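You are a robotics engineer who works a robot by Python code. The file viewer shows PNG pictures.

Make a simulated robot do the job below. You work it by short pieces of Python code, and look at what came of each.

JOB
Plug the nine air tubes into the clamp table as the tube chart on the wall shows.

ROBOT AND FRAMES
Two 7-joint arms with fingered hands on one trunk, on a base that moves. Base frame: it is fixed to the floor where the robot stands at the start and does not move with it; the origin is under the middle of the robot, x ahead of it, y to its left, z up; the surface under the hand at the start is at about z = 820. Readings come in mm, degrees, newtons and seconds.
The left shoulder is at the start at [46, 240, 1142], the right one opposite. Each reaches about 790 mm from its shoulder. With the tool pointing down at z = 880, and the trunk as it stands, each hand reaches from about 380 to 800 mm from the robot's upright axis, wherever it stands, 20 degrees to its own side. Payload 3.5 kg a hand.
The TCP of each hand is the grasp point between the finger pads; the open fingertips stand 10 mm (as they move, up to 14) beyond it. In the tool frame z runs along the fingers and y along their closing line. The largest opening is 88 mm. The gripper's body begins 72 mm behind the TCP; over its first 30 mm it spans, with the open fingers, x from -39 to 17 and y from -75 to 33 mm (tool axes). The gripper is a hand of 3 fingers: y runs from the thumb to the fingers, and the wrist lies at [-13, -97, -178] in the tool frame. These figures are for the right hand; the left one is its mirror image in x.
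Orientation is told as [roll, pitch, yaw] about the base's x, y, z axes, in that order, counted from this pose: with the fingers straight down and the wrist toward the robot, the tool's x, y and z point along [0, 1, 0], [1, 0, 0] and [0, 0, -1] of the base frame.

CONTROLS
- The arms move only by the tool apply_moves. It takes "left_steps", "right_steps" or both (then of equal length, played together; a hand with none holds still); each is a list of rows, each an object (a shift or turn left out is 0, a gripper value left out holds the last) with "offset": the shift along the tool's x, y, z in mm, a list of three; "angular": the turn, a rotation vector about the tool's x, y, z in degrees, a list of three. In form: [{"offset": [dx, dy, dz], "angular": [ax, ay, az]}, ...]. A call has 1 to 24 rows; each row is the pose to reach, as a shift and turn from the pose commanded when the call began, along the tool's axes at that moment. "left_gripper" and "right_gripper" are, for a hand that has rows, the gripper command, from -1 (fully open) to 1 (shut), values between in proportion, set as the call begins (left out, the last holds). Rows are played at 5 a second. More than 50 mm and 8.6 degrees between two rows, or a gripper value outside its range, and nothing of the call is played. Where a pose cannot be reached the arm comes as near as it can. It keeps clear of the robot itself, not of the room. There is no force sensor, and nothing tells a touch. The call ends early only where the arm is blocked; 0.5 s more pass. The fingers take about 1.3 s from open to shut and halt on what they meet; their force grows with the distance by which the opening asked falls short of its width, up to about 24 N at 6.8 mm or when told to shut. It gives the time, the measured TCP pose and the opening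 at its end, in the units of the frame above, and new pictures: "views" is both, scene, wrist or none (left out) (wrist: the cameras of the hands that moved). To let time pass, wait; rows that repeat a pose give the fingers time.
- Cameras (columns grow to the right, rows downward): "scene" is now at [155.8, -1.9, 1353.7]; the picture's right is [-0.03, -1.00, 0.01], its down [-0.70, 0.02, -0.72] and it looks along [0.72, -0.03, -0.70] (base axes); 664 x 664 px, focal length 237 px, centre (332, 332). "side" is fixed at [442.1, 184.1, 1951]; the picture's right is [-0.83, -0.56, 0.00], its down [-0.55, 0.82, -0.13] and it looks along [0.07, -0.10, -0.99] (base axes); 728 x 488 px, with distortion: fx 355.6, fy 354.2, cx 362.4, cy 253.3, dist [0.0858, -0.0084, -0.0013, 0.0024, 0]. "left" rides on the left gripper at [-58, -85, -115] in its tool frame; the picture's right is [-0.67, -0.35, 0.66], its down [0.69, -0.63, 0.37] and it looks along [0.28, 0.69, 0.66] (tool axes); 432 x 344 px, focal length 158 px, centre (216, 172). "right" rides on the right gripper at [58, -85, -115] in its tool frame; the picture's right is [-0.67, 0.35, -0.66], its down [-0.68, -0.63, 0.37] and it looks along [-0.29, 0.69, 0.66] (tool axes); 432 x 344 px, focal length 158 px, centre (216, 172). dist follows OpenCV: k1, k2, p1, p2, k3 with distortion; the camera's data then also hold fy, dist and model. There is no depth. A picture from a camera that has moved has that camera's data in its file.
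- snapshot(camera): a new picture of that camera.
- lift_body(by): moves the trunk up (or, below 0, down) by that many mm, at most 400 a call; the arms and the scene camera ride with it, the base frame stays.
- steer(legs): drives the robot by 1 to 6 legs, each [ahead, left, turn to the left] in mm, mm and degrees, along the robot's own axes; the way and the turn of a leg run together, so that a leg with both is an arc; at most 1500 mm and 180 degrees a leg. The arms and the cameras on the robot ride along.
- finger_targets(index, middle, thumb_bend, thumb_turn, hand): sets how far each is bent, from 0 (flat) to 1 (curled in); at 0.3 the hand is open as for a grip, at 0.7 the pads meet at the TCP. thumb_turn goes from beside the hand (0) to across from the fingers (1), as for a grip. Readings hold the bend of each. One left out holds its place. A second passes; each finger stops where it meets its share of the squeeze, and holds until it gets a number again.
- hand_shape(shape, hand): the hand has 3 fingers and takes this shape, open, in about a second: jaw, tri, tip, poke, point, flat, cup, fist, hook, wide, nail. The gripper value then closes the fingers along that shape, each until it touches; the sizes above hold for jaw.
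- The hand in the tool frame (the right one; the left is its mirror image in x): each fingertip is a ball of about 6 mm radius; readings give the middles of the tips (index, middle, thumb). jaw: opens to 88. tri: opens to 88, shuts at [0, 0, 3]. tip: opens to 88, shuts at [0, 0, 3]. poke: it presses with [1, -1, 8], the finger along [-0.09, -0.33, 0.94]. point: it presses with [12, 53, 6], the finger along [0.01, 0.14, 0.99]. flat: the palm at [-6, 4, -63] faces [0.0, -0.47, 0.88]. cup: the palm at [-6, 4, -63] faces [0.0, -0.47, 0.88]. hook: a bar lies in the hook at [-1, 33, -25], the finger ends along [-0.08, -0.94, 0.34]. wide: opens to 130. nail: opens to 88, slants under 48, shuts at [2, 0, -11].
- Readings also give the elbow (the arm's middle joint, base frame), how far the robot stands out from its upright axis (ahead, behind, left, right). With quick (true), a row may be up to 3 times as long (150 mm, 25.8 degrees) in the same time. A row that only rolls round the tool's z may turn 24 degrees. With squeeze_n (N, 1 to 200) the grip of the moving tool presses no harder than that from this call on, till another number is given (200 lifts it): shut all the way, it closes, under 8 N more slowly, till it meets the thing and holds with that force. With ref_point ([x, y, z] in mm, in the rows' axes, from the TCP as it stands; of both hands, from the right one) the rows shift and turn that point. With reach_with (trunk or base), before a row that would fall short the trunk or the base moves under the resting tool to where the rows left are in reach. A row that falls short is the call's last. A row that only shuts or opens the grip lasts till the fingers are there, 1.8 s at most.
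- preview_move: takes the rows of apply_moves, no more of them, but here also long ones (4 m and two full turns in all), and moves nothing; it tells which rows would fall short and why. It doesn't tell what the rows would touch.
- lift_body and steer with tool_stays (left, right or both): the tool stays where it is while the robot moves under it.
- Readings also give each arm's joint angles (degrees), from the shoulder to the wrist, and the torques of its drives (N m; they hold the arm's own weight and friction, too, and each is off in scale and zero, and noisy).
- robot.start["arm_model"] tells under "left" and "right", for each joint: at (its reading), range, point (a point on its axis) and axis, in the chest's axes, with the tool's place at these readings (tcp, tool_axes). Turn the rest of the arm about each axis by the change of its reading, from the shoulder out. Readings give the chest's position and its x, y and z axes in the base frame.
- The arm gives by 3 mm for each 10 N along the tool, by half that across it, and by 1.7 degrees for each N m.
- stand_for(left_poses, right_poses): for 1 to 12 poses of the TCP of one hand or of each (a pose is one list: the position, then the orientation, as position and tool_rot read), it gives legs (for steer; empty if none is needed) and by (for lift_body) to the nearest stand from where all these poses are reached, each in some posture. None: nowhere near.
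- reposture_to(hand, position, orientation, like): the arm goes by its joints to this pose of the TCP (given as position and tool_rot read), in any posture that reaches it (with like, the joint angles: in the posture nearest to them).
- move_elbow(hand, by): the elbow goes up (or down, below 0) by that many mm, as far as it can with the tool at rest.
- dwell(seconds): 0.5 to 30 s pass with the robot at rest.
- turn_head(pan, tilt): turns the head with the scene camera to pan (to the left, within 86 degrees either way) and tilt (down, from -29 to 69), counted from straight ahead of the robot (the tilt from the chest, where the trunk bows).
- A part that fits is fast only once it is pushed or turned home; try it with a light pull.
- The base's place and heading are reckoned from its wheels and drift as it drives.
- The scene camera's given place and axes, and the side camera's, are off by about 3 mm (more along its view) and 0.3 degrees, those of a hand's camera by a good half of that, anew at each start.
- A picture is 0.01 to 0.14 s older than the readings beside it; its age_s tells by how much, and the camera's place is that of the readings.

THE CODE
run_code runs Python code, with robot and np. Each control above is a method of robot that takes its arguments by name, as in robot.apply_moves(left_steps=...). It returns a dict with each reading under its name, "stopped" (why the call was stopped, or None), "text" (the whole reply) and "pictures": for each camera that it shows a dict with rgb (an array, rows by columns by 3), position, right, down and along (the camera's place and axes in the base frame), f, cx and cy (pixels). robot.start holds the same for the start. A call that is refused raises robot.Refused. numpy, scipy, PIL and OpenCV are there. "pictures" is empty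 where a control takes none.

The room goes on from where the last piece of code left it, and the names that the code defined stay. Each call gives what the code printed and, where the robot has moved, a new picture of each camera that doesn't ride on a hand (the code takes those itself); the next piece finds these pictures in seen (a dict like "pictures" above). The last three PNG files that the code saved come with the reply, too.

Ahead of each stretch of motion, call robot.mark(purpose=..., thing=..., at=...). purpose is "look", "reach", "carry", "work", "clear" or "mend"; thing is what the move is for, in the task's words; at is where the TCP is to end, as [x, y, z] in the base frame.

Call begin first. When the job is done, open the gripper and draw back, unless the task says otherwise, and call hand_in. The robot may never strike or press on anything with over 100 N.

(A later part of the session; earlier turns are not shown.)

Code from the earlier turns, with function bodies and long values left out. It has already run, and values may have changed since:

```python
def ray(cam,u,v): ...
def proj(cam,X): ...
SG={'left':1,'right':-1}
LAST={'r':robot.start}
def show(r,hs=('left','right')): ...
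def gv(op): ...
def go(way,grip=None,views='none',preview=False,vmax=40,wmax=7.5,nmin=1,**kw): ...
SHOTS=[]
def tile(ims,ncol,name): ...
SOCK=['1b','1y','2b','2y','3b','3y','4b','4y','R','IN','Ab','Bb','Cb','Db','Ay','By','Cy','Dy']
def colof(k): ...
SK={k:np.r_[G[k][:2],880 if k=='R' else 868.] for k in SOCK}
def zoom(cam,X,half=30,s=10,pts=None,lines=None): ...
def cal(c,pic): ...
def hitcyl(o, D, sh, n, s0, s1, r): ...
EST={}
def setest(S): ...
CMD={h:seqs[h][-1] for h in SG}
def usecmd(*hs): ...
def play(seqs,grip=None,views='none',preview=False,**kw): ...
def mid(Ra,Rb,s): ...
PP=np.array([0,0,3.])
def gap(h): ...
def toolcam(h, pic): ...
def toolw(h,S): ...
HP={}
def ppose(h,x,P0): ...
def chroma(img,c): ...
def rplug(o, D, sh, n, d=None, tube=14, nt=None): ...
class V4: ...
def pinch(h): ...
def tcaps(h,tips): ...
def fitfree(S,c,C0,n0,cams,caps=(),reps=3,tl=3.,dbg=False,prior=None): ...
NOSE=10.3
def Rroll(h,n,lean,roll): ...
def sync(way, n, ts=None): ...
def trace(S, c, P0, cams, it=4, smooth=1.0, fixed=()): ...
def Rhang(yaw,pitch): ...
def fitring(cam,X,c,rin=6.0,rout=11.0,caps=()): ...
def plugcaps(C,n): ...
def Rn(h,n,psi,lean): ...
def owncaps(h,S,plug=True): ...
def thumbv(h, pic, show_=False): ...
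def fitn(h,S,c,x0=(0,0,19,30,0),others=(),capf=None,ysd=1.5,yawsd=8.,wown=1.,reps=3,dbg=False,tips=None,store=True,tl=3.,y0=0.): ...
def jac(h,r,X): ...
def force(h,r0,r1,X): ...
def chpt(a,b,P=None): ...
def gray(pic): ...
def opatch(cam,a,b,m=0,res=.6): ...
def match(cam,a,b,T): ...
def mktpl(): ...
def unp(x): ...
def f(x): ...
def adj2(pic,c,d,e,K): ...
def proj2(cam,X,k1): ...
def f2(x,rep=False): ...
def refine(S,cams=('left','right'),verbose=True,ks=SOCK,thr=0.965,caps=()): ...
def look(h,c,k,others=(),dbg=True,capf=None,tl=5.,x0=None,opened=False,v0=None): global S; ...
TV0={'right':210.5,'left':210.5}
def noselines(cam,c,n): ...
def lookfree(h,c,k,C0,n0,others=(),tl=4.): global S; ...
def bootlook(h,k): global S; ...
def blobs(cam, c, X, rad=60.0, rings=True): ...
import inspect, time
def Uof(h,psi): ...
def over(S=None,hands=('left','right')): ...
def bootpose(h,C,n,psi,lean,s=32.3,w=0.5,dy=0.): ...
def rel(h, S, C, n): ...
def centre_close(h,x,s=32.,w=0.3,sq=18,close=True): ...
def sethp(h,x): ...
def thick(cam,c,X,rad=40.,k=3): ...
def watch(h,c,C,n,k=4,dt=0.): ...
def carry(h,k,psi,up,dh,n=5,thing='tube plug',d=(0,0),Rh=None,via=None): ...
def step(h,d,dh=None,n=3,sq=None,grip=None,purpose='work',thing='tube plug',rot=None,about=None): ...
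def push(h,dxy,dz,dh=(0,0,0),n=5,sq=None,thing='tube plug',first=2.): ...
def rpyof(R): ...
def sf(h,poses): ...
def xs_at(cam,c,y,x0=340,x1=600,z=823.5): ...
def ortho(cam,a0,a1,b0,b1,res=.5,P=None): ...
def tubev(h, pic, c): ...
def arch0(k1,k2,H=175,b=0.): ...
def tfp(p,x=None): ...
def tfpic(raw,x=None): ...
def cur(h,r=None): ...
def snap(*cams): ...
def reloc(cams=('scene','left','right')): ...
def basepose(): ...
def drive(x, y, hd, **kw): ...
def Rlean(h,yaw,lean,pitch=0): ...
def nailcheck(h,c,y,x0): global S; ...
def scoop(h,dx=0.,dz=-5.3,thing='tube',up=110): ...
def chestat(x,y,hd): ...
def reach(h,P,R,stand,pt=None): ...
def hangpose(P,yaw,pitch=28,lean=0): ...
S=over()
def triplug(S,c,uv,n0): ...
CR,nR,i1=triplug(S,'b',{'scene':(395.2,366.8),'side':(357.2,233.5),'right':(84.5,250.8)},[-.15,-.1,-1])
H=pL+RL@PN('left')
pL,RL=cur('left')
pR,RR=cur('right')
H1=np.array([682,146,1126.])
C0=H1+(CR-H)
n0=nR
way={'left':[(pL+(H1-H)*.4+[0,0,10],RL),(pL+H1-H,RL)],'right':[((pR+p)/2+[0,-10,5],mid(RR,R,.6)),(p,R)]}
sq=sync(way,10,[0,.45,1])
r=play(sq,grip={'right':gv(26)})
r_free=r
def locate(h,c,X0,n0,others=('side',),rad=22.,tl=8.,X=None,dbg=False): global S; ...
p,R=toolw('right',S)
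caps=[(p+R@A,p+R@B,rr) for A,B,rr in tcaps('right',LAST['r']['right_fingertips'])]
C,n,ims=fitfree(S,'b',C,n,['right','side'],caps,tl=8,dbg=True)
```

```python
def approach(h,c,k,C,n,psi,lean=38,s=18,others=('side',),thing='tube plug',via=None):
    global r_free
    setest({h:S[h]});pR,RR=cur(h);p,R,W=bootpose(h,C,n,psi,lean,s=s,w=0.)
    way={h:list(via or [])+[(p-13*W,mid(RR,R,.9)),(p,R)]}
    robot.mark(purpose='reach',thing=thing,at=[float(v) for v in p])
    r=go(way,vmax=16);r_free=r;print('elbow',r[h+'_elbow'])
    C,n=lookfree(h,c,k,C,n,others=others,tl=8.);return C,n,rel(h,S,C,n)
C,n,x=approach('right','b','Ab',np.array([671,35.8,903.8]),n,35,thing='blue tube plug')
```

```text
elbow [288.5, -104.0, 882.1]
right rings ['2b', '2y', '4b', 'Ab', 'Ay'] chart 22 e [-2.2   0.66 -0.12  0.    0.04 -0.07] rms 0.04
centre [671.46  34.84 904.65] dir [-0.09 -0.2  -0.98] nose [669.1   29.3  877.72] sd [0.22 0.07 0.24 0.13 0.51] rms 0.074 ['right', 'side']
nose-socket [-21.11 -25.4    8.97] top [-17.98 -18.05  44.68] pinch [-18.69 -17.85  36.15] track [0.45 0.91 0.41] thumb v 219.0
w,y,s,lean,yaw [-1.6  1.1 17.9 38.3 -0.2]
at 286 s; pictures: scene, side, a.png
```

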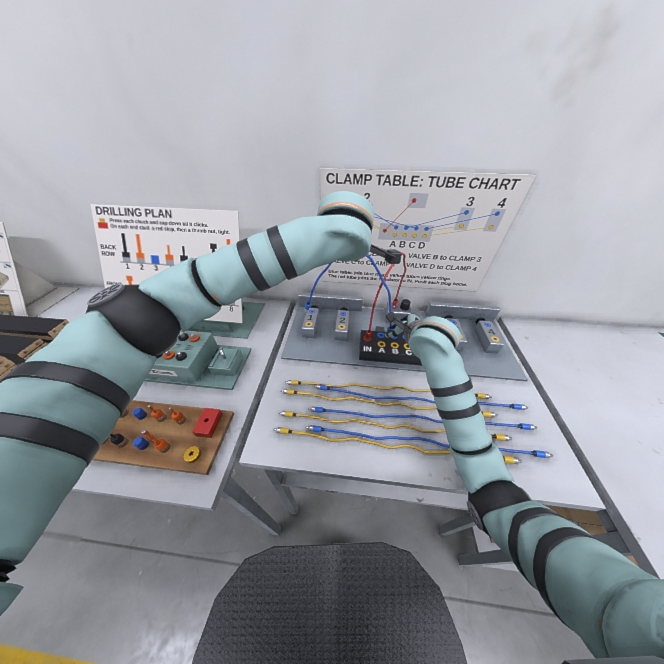

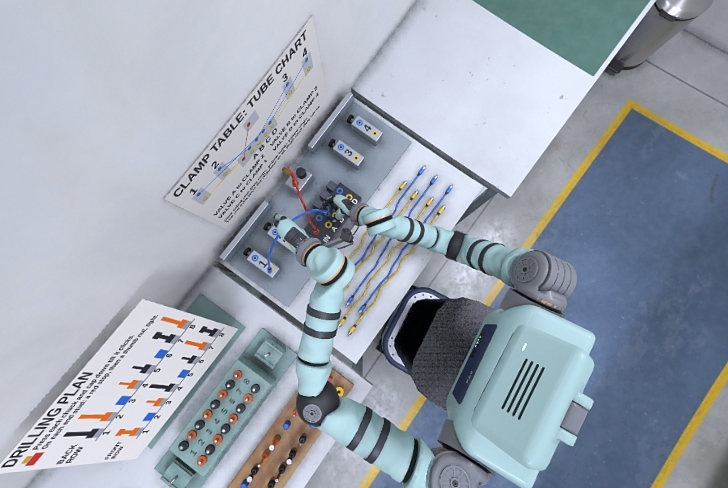

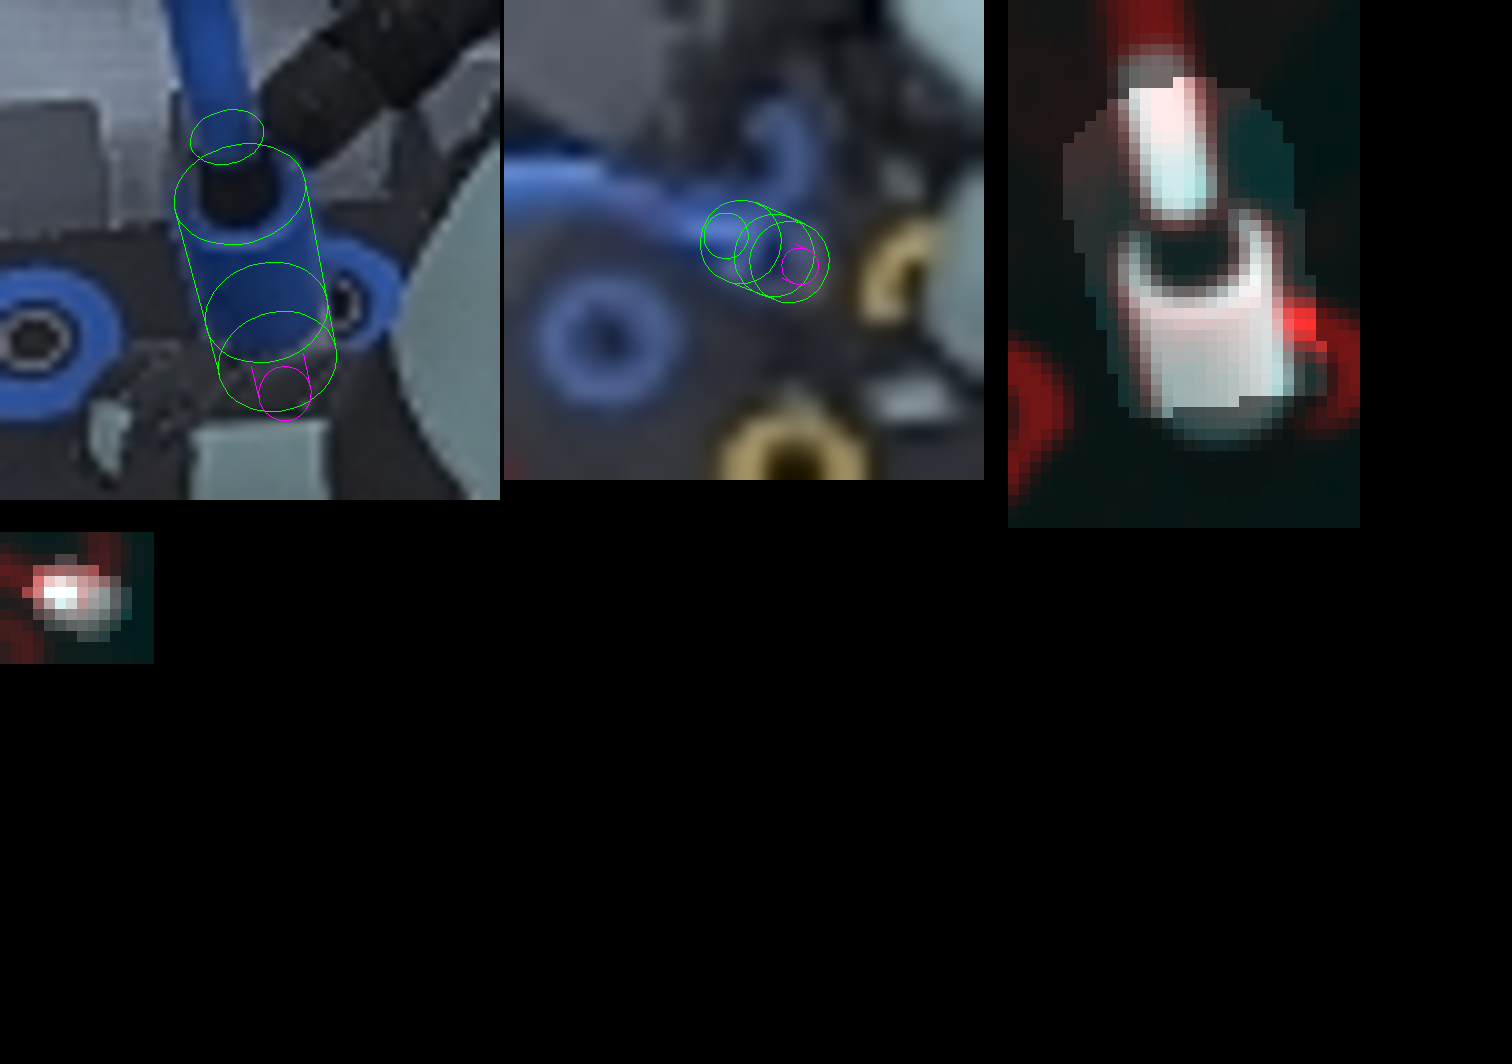

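```python
robot.mark(purpose='reach',thing='blue tube plug',at=[float(v) for v in CMD['right'][0]])
r=robot.move_elbow(hand='right',by=70);LAST['r']=r;EST.clear();show(r,['right']);r_free=r
C,n=lookfree('right','b','Ab',C,n,others=('side',),tl=8.);x=rel('right',S,C,n)
if abs(x[0])<4 and abs(x[1])<5:
    r=centre_close('right',x,s=19,w=1.0,sq=8);show(r,['right']);print(gap('right'))
```

```text
t 286.9 stopped None chest [55.9, 148.9, 1142.6]
right [669.1, 36.1, 906.8] [39.4, -2.8, -34.9] open 25.1 tips [[0.1, 19.1, 3.4], [-7.0, -2.9, -38.7], [-0.1, -19.3, 1.8]] elb [326.4, -206.5, 945.6] q [40.6, 37.0, -27.3, 105.1, 36.6, -86.7, 123.3]
right rings ['2b', '2y', '4b', 'Ab', 'Ay'] chart 22 e [-2.13  0.64 -0.07 -0.    0.03 -0.09] rms 0.04
centre [673.94  34.23 903.31] dir [-0.01 -0.2  -0.98] nose [673.53  28.81 876.25] sd [0.18 0.07 0.2  0.12 0.38] rms 0.072 ['right', 'side']
nose-socket [-16.68 -25.89   7.5 ] top [-16.14 -18.69  43.38] pinch [-18.78 -18.19  36.03] track [0.34 0.57 0.29] thumb v 212.5
w,y,s,lean,yaw [-0.1  3.2 19.1 40.8  2.9]
t 288.0 stopped None chest [56.0, 148.9, 1142.6]
right [671.4, 32.6, 906.0] [39.4, -2.9, -34.8] open 9.1 tips [[1.2, 8.7, 2.9], [-6.8, -3.4, -40.2], [-0.1, -13.5, 2.2]] elb [325.1, -208.7, 946.9] q [40.5, 37.4, -26.9, 104.8, 37.0, -86.1, 122.7]
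22.2
at 288 s; pictures: scene, side, a.png
```

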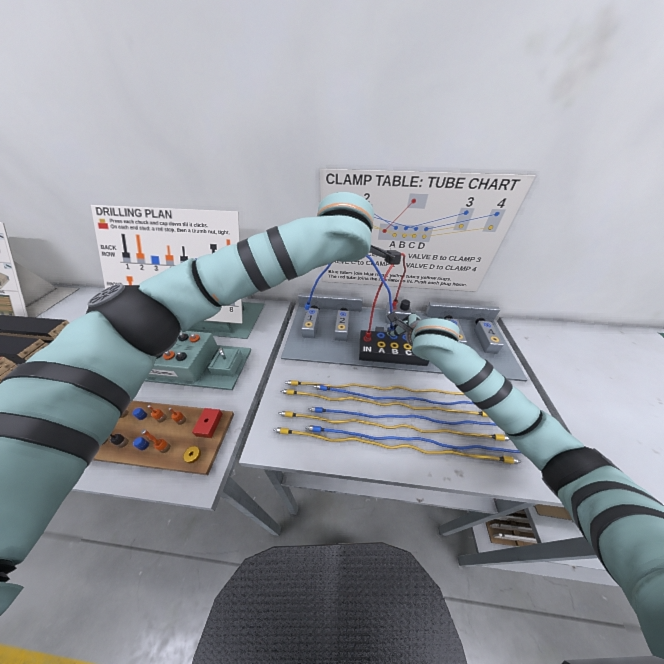

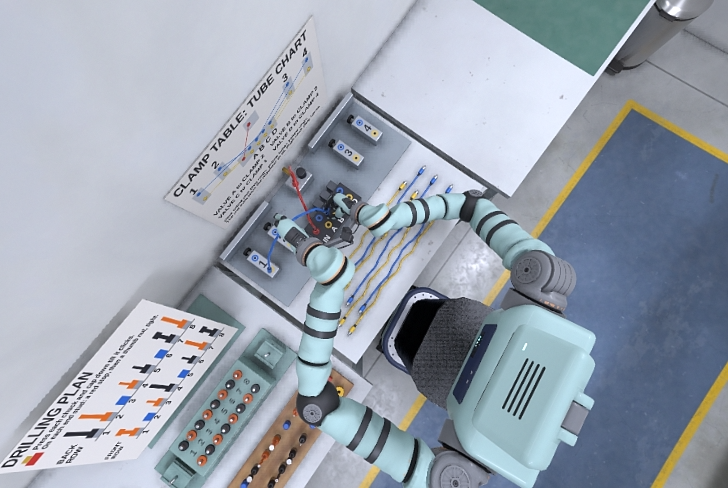

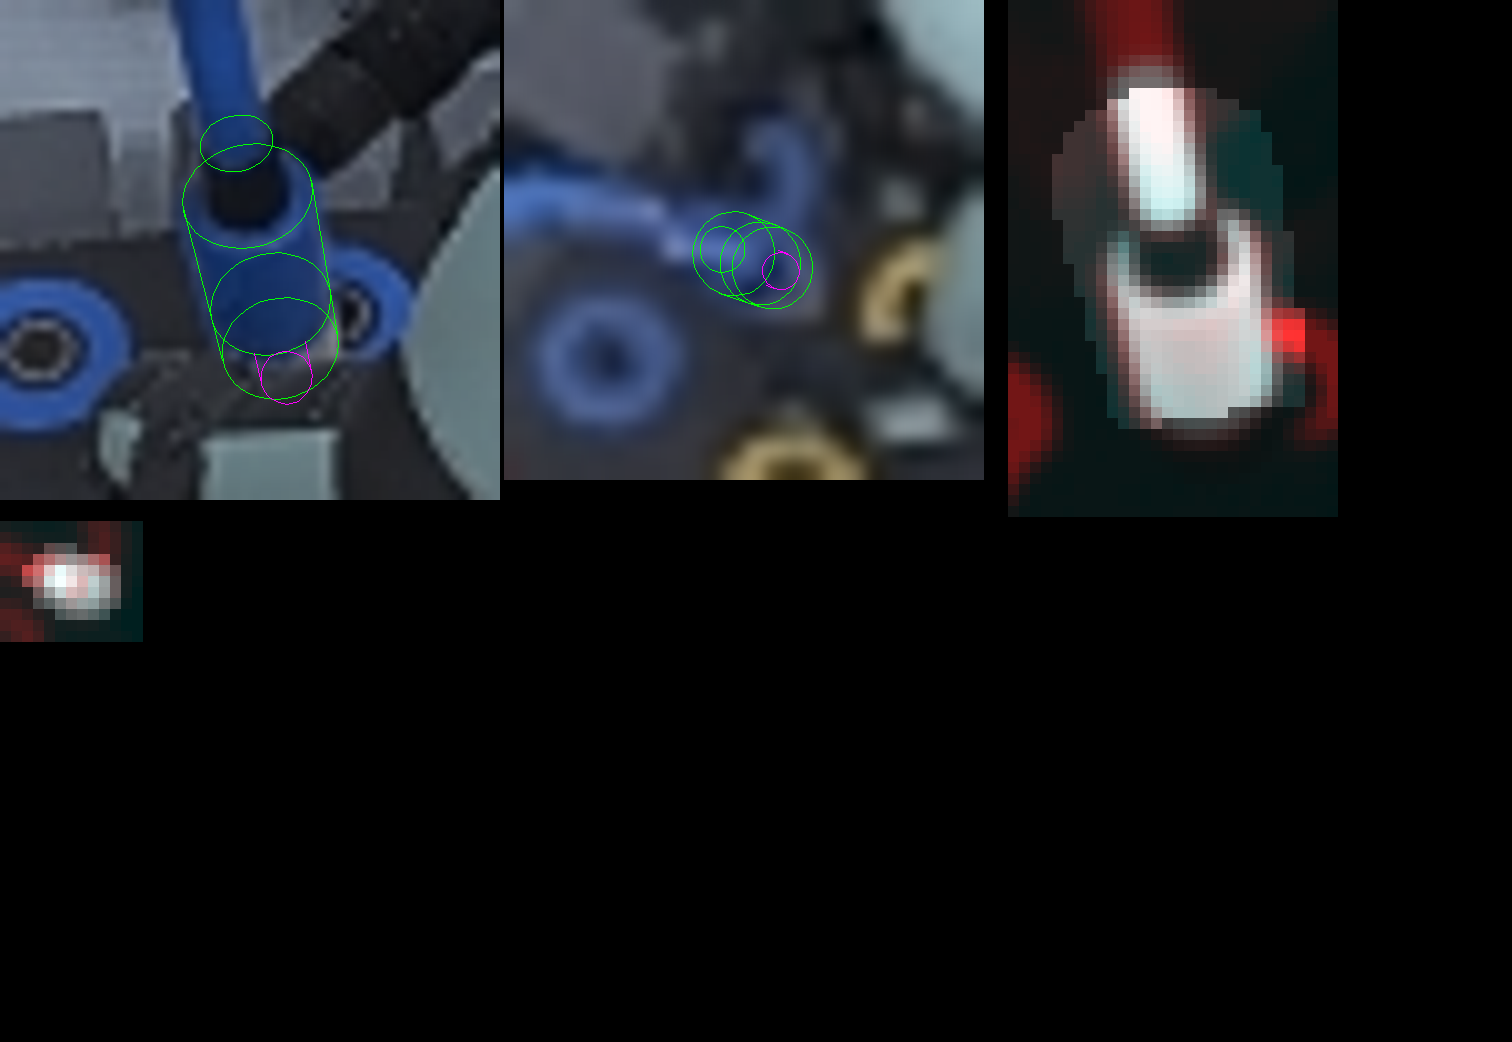

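```python
nz=look('right','b','Ab',others=('side',),x0=(0,0,18,38,0),tl=8.);print(gap('right'),LAST['r']['right_fingertips'])
```

```text
right rings ['2b', '2y', '4b', 'Ab', 'Ay', 'By', 'Dy'] chart 22 e [-1.28  0.21  0.94 -0.1  -0.07 -0.  ] rms 0.06
track [-0.09  0.14  0.31] rot err [-0.08 -0.37  0.06] thumb v 213.95
right w,y,s,lean,yaw [-2.79 -3.55 11.92 38.48 -2.3 ] sd [0.07 0.06 0.19 0.34 0.44] rms 0.076 ['side'] | nose [665.96  29.22 883.67] tilt [ -6.43 -10.09]
nose - socket [-24.25 -25.48  14.92] top [-20.14 -19.03  50.71]
22.2 [[1.2, 8.7, 2.9], [-6.8, -3.4, -40.2], [-0.1, -13.5, 2.2]]
at 288 s; pictures: a.png
```

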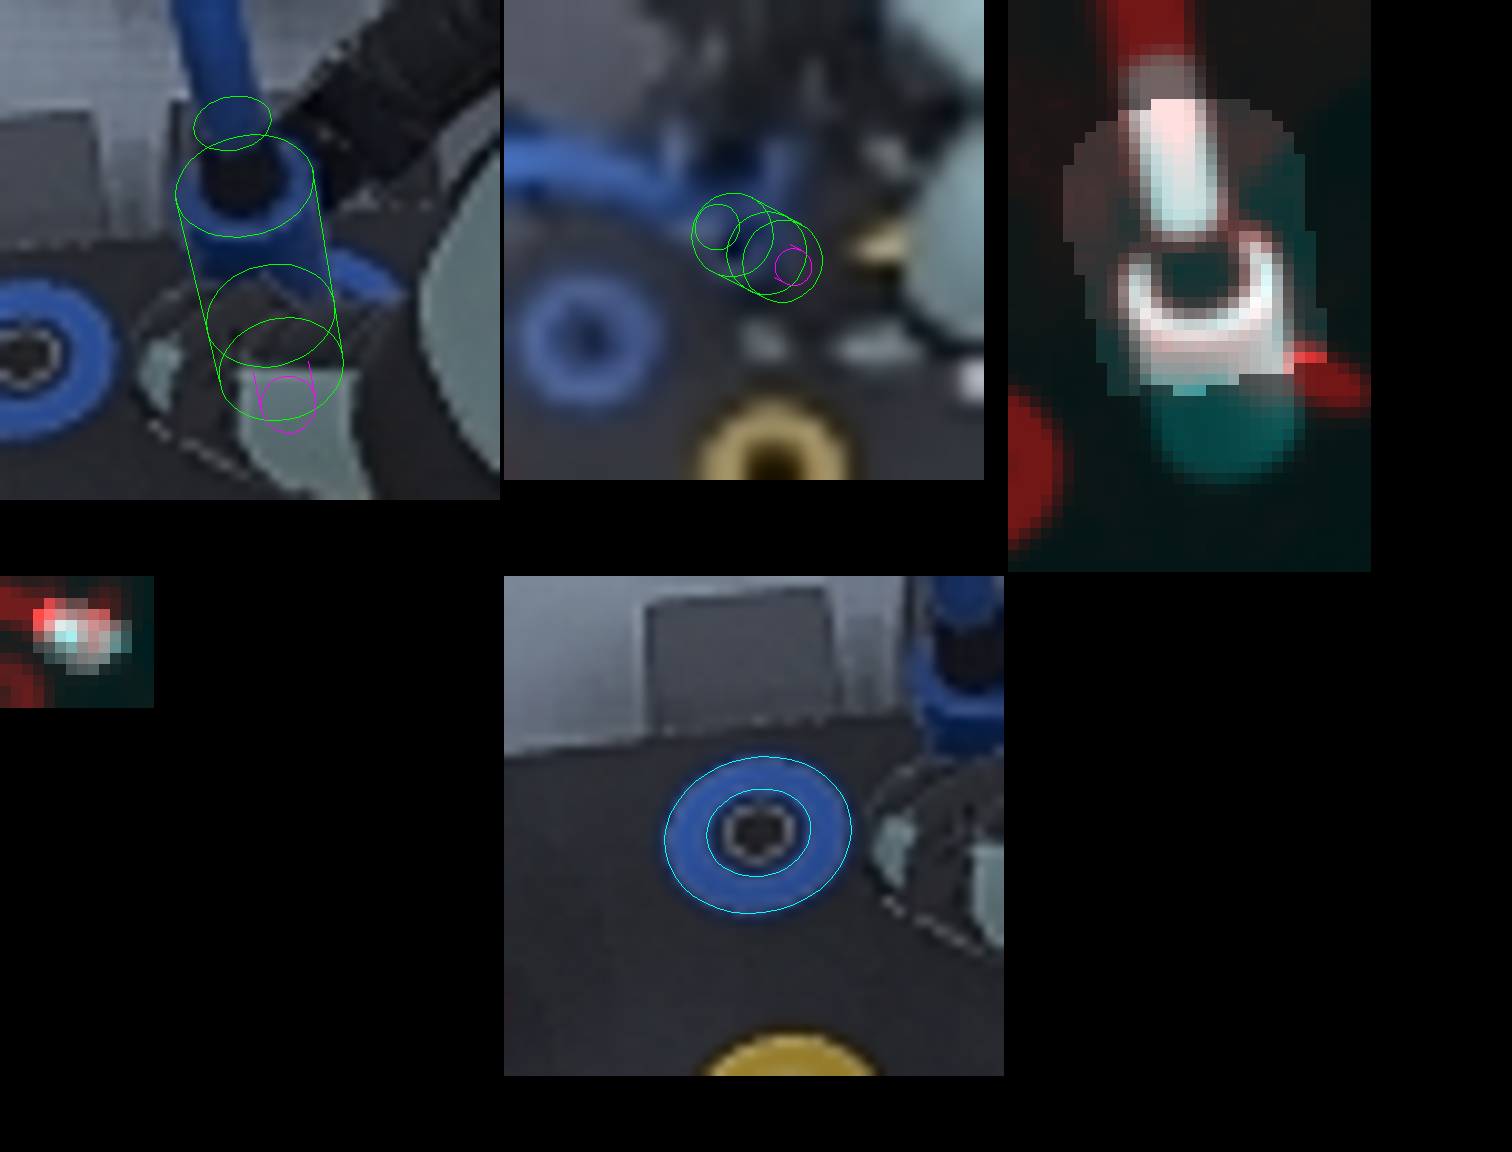

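```python
r=robot.dwell(seconds=.7);LAST['r']=r;EST.clear();show(r,['right'])
nz=look('right','b','Ab',others=('side',),x0=(0,0,18,38,0),tl=8.); print(gap('right'),LAST['r']['right_fingertips'])
```

```text
t 288.8 stopped None chest [56.0, 149.0, 1142.6]
right [671.4, 32.7, 906.0] [39.4, -2.9, -34.8] open 9.4 tips [[1.2, 8.7, 2.9], [-7.4, -3.8, -46.0], [0.1, -11.5, 2.7]] elb [325.1, -208.7, 946.9] q [40.5, 37.4, -26.9, 104.8, 37.0, -86.1, 122.7]
right rings ['2b', '2y', '4b', 'Ab', 'Ay', 'By', 'Dy'] chart 22 e [-1.29  0.26  0.99 -0.1  -0.06  0.  ] rms 0.06
track [-0.12  0.19  0.35] rot err [-0.08 -0.37  0.07] thumb v 213.89
right w,y,s,lean,yaw [-3.02 -3.5  11.46 38.89 -2.49] sd [0.06 0.05 0.19 0.29 0.4 ] rms 0.07 ['side'] | nose [665.92  29.3  884.15] tilt [-6.36 -9.65]
nose - socket [-24.29 -25.39  15.41] top [-20.22 -19.23  51.25]
20.2 [[1.2, 8.7, 2.9], [-7.4, -3.8, -46.0], [0.1, -11.5, 2.7]]
at 289 s; pictures: scene, side, a.png
```

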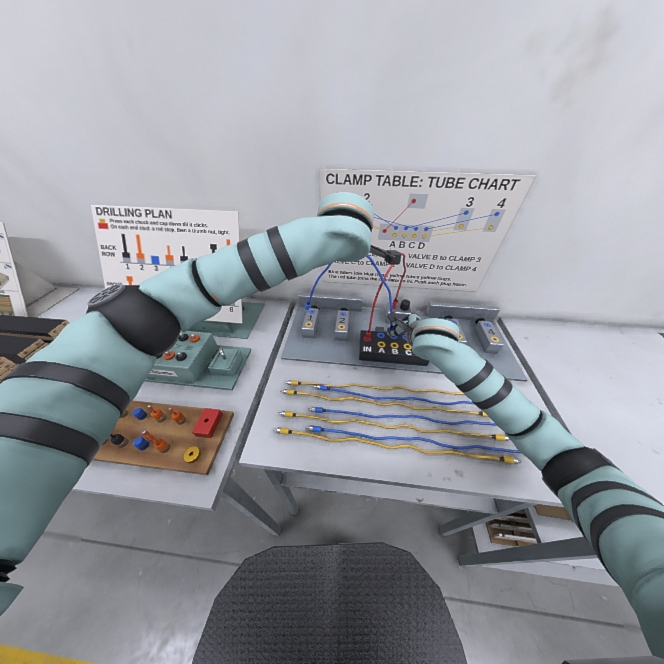

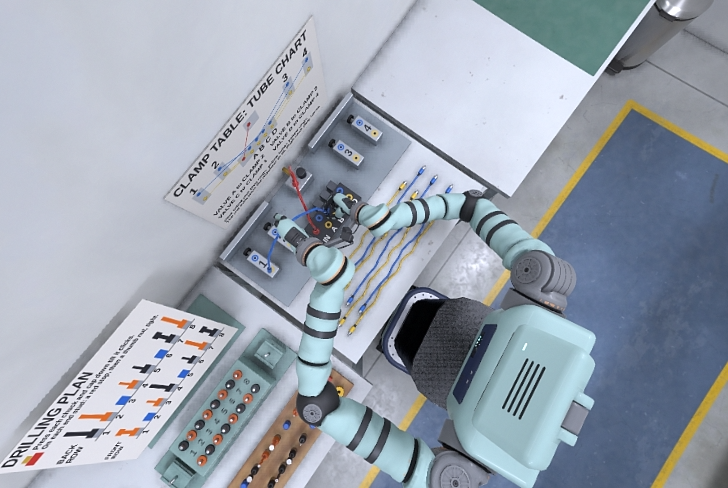

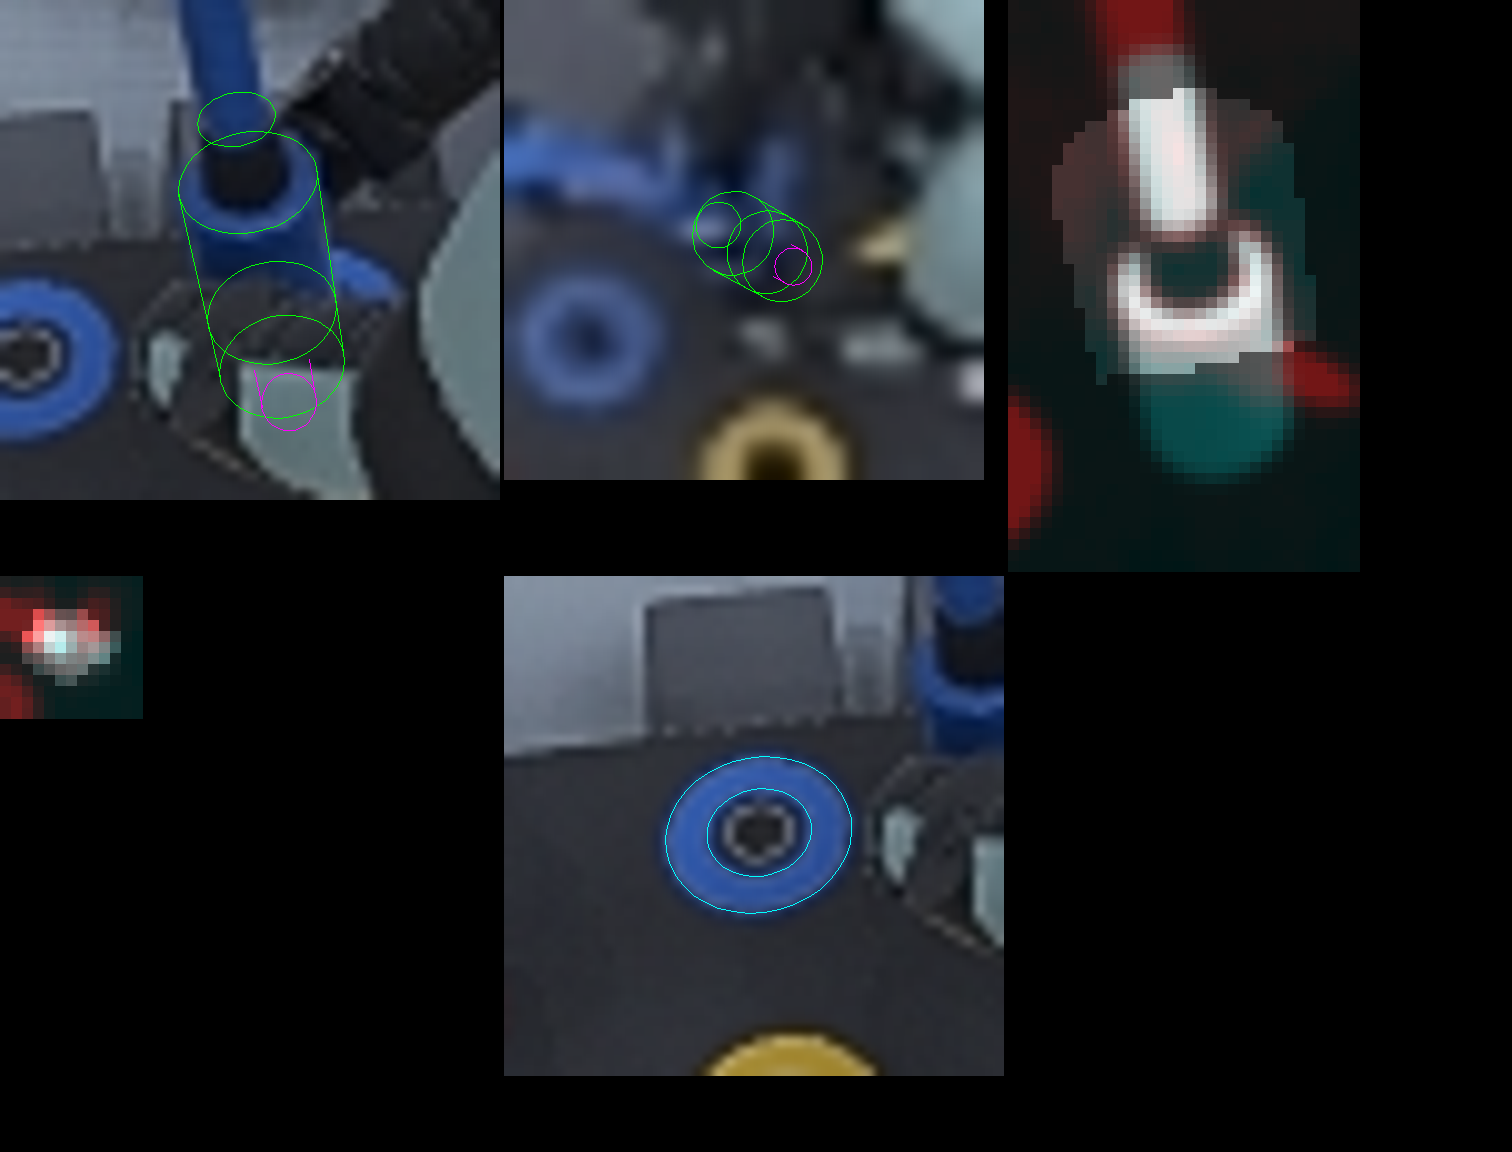

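```python
V4_=V4 if V4.__name__=='V4' else V4_
class V5(V4_):
    def __init__(s,cam,c,sh,n,caps=(),own=False,world=None,**kw):
        V4_.__init__(s,cam,c,sh,n,caps,own,**kw)
        if not s.ok: return
        o,D=s.o,s.D
        if own: p,R=OWNP[0];o=p+R@o;D=D@R.T
        m=np.zeros(D.shape[:-1],bool)
        for k in SOCK:
            if colof(k)!=c: continue
            t=(SK[k][2]-o[2])/D[...,2];X=o+t[...,None]*D;rr=np.linalg.norm(X[...,:2]-SK[k][:2],axis=-1);m|=(rr<11.3)&(t>0)
        if not m.any(): return
        from scipy.ndimage import binary_dilation
        m=binary_dilation(s.dn(m.astype(float))>.15,iterations=1)
        core=s.dn(np.isfinite(hitcyl(s.o,s.D,sh,n,9.,33,4.2)).astype(float))>.9
        s.mask&=~(m&~core);s.w=np.ones(s.mask.sum());s.ok=s.mask.sum()>20
V4=V5;OWNP=[None]
_fitn=fitn if fitn.__name__=='fitn' else _fitn
def fitn2(h,S,*a,**k): OWNP[0]=toolw(h,S);return _fitn(h,S,*a,**k)
fitn=fitn2
x=HP['right']['x'].copy();usecmd('right');p,R=cur('right');sh,nt,W=ppose('right',x,np.zeros(3))
d=R@((x[0]-.8)*W+[0,x[1]+1,0]+(x[2]-18.5)*nt);p_,R_=toolw('right',S);C=p_+R_@(HP['right']['sh']-17.3*HP['right']['n']);n=R_@HP['right']['n']
robot.mark(purpose='mend',thing='blue tube plug',at=[float(v) for v in p+d])
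r=play({'right':[(p,R),(p+.3*d,R),(p+d,R)]},grip={'right':gv(22)})
```

```text
at 291 s; pictures: scene, side
```

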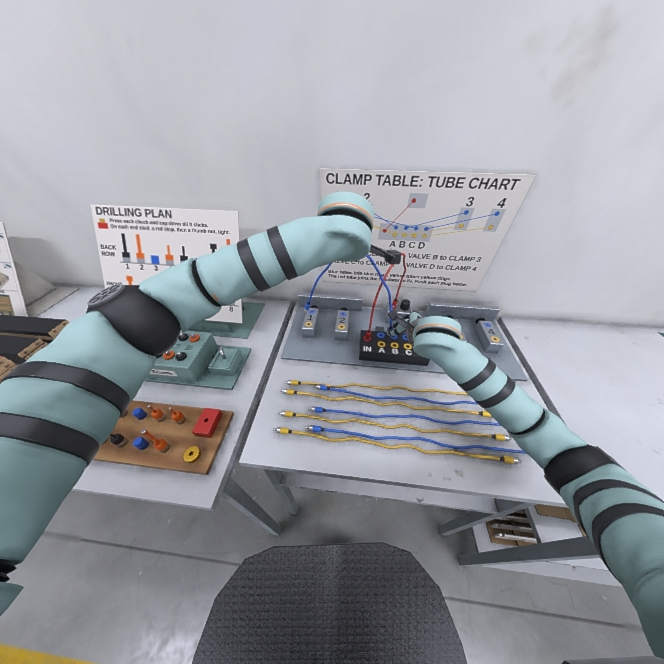

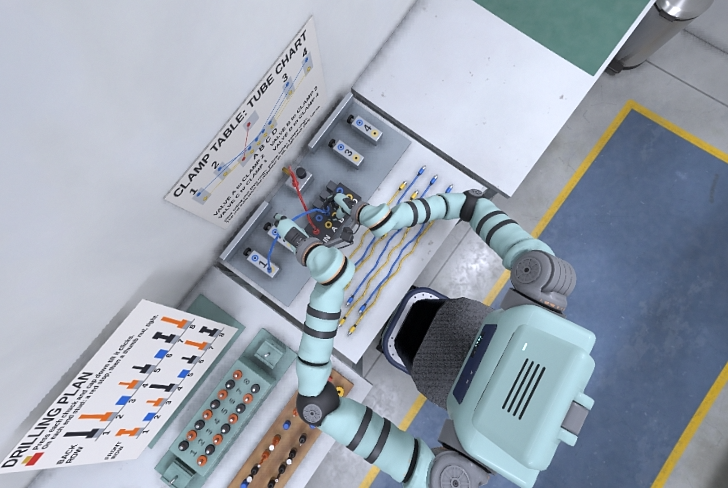

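```python
C,n=lookfree('right','b','Ab',C,n,others=(),tl=8.);x=rel('right',S,C,n)
```

```text
right rings ['2b', '2y', '4b', 'Ab', 'Ay', 'Dy'] chart 24 e [-1.35  0.01  1.68  0.09 -0.07 -0.01] rms 0.04
centre [665.35  36.38 915.5 ] dir [ 0.   -0.19 -0.98] nose [665.46  31.07 888.42] sd [0.25 0.08 0.26 0.14 0.59] rms 0.059 ['right']
nose-socket [-24.75 -23.62  19.67] top [-24.89 -16.58  55.58] pinch [-20.38 -21.06  43.88] track [0.18 0.9  0.39] thumb v 209.1
w,y,s,lean,yaw [-0.8 -4.9 13.9 41.6  3.7]
at 291 s; pictures: a.png
```

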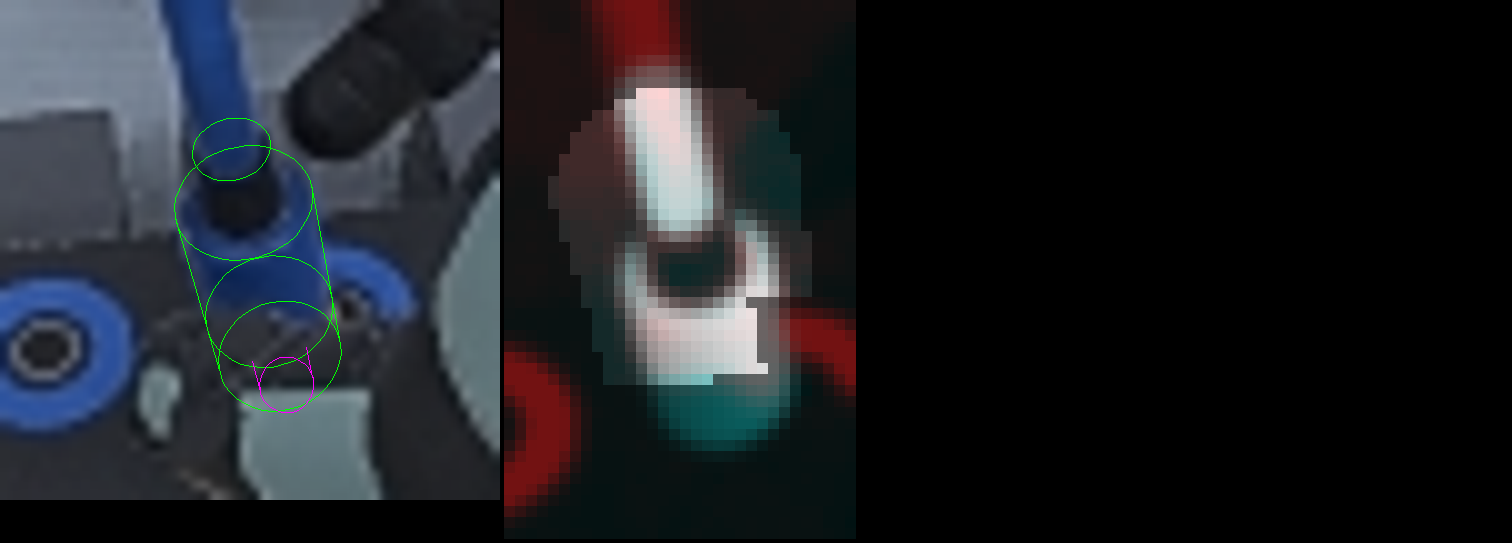

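```python
def lookfree(h,c,k,C0,n0,others=(),tl=4.,z=None,resnap=True):
    global S
    if resnap: S=snap(h,*others)
    cp=owncaps(h,S,False);refine(S,[q for q in S if q!='side'],caps=cp+plugcaps(C0,n0),thr=.955,verbose=False)
    p,R=toolw(h,S);caps=[(p+R@A,p+R@B,rr) for A,B,rr in tcaps(h,LAST['r'][h+'_fingertips'])]
    C0=np.array(C0,float)
    if z is not None: o=np.array(S[h]['position']);C0=o+(C0-o)*(z-o[2])/(C0[2]-o[2]) if abs(C0[2]-z)>.01 else C0
    C,n,ims=fitfree(S,c,C0,n0,[h]+list(others),caps,dbg=True,tl=tl,prior=None if z is None else (lambda Cc,m:np.array([(Cc[2]-z)*1.2])));tile(ims,3,'a.png')
    with np.printoptions(precision=2): print('nose-socket',C+(17.3+NOSE)*n-SK[k],'top',C-9*n-SK[k],'pinch',p+R@pinch(h)-SK[k],'track',p-CMD[h][0])
    return C,n
C,n=lookfree('right','b','Ab',C,n,tl=8.,z=910.3,resnap=False);x=rel('right',S,C,n)
def centre_close(h,x,s=19.,w=0.8,sq=8):
    usecmd(h);p,R=cur(h);sh,nt,W=ppose(h,x,np.zeros(3))
    d=R@((x[0]-w)*W+[0,x[1],0]+(x[2]-s)*nt)
    r=play({h:[(p+d,R)]*5},grip={h:1.0},squeeze_n=sq);print('closed',r['time_s'],r[h+'_opening'],gap(h),r[h+'_fingertips']);return r
robot.mark(purpose='reach',thing='blue tube plug',at=[float(v) for v in CMD['right'][0]])
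r=centre_close('right',x)
nz=look('right','b','Ab',x0=(0,0,18,38,0),tl=8.)
```

```text
centre [669.06  35.29 910.32] dir [-0.02 -0.19 -0.98] nose [668.63  30.04 883.22] sd [0.16 0.05 0.05 0.13 0.6 ] rms 0.057 ['right']
nose-socket [-21.58 -24.65  14.48] top [-21.01 -17.69  50.4 ] pinch [-20.38 -21.06  43.88] track [0.18 0.9  0.39]
w,y,s,lean,yaw [ 1.3 -1.8 19.3 41.1  2.7]
closed 292.2 8.9 20.1 [[1.4, 7.9, 2.6], [-6.9, -2.7, -44.1], [0.6, -12.2, 1.7]]
right rings ['2b', '2y', '4b', 'Ab', 'Ay', 'By', 'Dy'] chart 23 e [-1.88  0.56 -0.14  0.14 -0.07 -0.11] rms 0.05
track [0.07 0.28 0.16] rot err [-0.08 -0.36  0.06] thumb v 205.77
right w,y,s,lean,yaw [ 6.7   4.91 28.78 40.86  1.08] sd [0.05 0.05 0.11 0.53 0.76] rms 0.069 [] | nose [674.78  30.04 872.67] tilt [ -2.33 -10.13]
nose - socket [-15.42 -24.65   3.92] top [-13.94 -18.19  39.92]
at 292 s; pictures: scene, side, a.png
```

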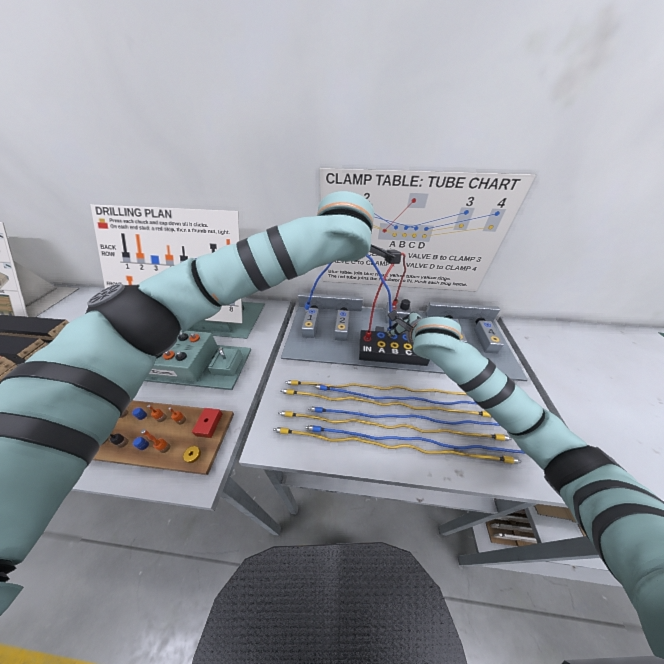

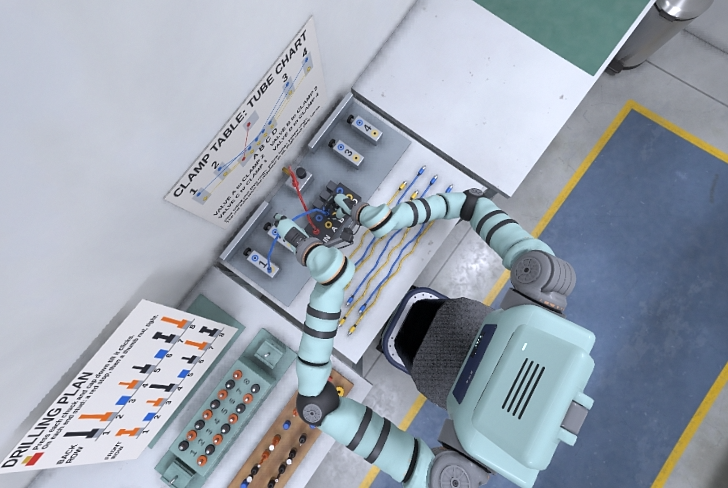

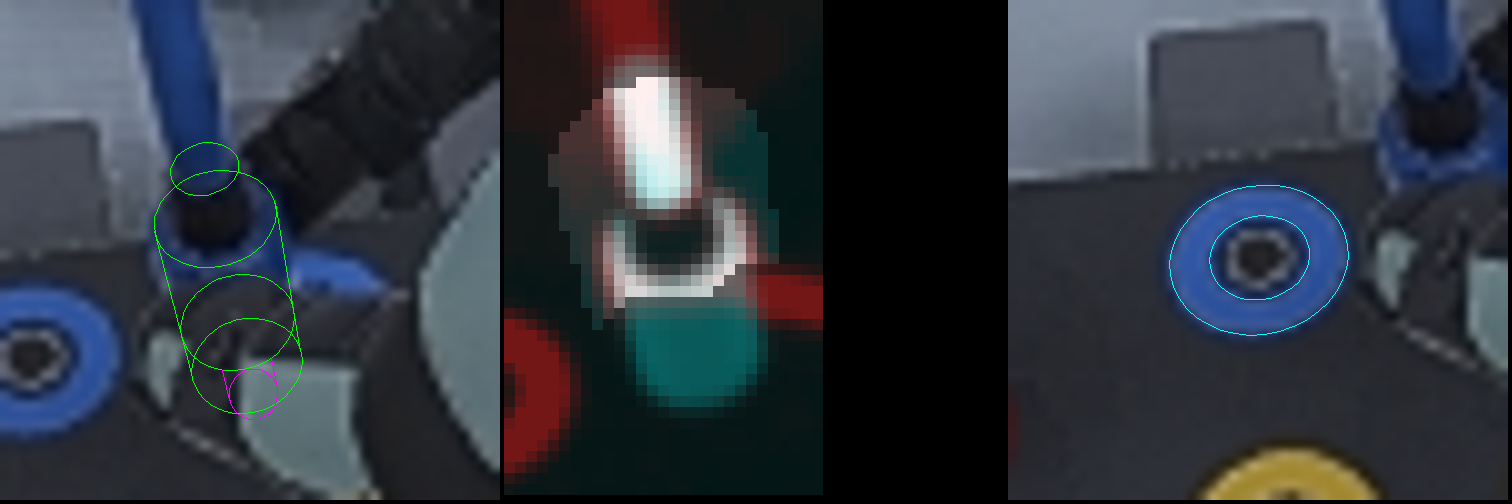

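```python
def thumbv(h,pic,show_=False):
    img=np.asarray(pic['rgb']).astype(float);u,v=proj(toolcam(h,pic),PP)[0];u,v=int(round(u)),int(round(v));s=-SG[h]
    G=(img[...,1]+img[...,2])/2;mint=(np.abs(img[...,2]-img[...,1])<14)&(img[...,1]-img[...,0]>9);out=[]
    for c_ in [u+s*k for k in (3,4,5,6,7)]:
        col=G[v+3:v+26,c_];mm=mint[v+3:v+26,c_]&(col>70);run=np.convolve(mm,np.ones(4),'valid')>=4
        if not run.any(): continue
        j=int(np.argmax(run));hi=np.median(col[j+1:j+5]);lo=col[max(j-4,0):max(j,1)].min();j=max(j-2,1)
        while col[j]<(hi+lo)/2: j+=1
        out.append(v+3+j-1+((hi+lo)/2-col[j-1])/(col[j]-col[j-1]+1e-6)+.5)
    return float(np.median(out)) if out else TV0[h]
print([(s_['r']['time_s'],round(thumbv('right',s_['pic']),1)) for s_ in SHOTS if s_['cam']=='right' and (203<s_['r']['time_s']<209 or s_['r']['time_s']>285)])
nz=look('right','b','Ab',x0=(0,-2,19,40,0),tl=8.)
```

```text
[(203.6, 210.7), (205.0, 211.0), (206.1, 210.3), (207.7, 208.4), (285.8, 219.0), (286.9, 219.0), (288.0, 213.9), (288.8, 213.8), (290.8, 217.9), (292.2, 213.2)]
right rings ['2b', '2y', '4b', 'Ab', 'Ay', 'By', 'Dy'] chart 23 e [-1.88  0.56 -0.14  0.14 -0.07 -0.11] rms 0.05
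track [0.07 0.28 0.17] rot err [-0.08 -0.36  0.06] thumb v 213.21
right w,y,s,lean,yaw [ 1.61 -2.84 17.13 42.5   3.39] sd [0.08 0.05 0.19 0.36 0.48] rms 0.064 [] | nose [667.36  32.46 884.63] tilt [  0.5  -10.12]
nose - socket [-22.85 -22.24  15.88] top [-23.17 -15.77  51.9 ]
at 292 s; pictures: a.png
```

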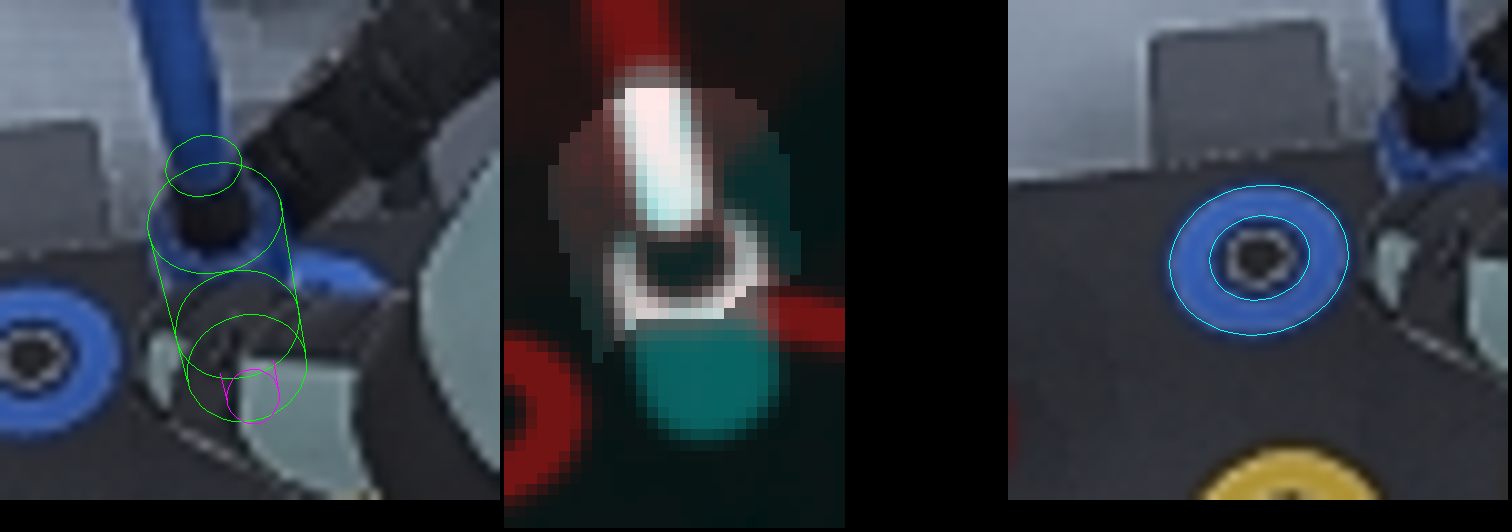

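```python
r=carry('right','Ab',35,3.,np.array([16,-2,-13.]),thing='blue tube plug to valve A');r_free=r
nz=look('right','b','Ab',x0=HP['right']['x'],tl=8.)
```

```text
t 293.7 stopped None chest [56.3, 149.1, 1142.1]
left [703.6, 145.2, 1104.4] [0.2, -28.0, -4.1] open 0.2 tips [[-4.0, 5.1, -9.9], [7.4, -1.6, -47.7], [-1.8, -9.8, -10.7]] elb [389.0, 408.4, 1152.7] q [95.1, 22.2, -57.9, 76.1, 51.4, -85.0, 88.9]
right [688.6, 50.2, 899.1] [47.6, 3.4, -38.1] open 9.0 tips [[1.4, 7.9, 2.6], [-7.6, -1.5, -49.7], [0.6, -12.2, 1.7]] elb [325.8, -191.1, 941.7] q [41.0, 33.6, -25.8, 99.5, 34.3, -78.8, 126.9]
gap 20.1
right rings ['1b', '2b', '2y', '3b', '3y', '4b', '4y', 'IN', 'Ay', 'By'] chart 17 e [-1.3   0.84  1.04  0.1  -0.07 -0.01] rms 0.03
track [-0.03  0.58  0.51] rot err [ 0.04 -0.06 -0.09] thumb v 213.17
right w,y,s,lean,yaw [ 1.51 -2.86 17.41 43.27  3.01] sd [0.07 0.05 0.15 0.29 0.4 ] rms 0.062 [] | nose [690.18  55.48 871.92] tilt [0.24 0.88]
nose - socket [-0.02  0.79  3.17] top [-0.18  0.23 39.77]
at 294 s; pictures: scene, side, a.png
```

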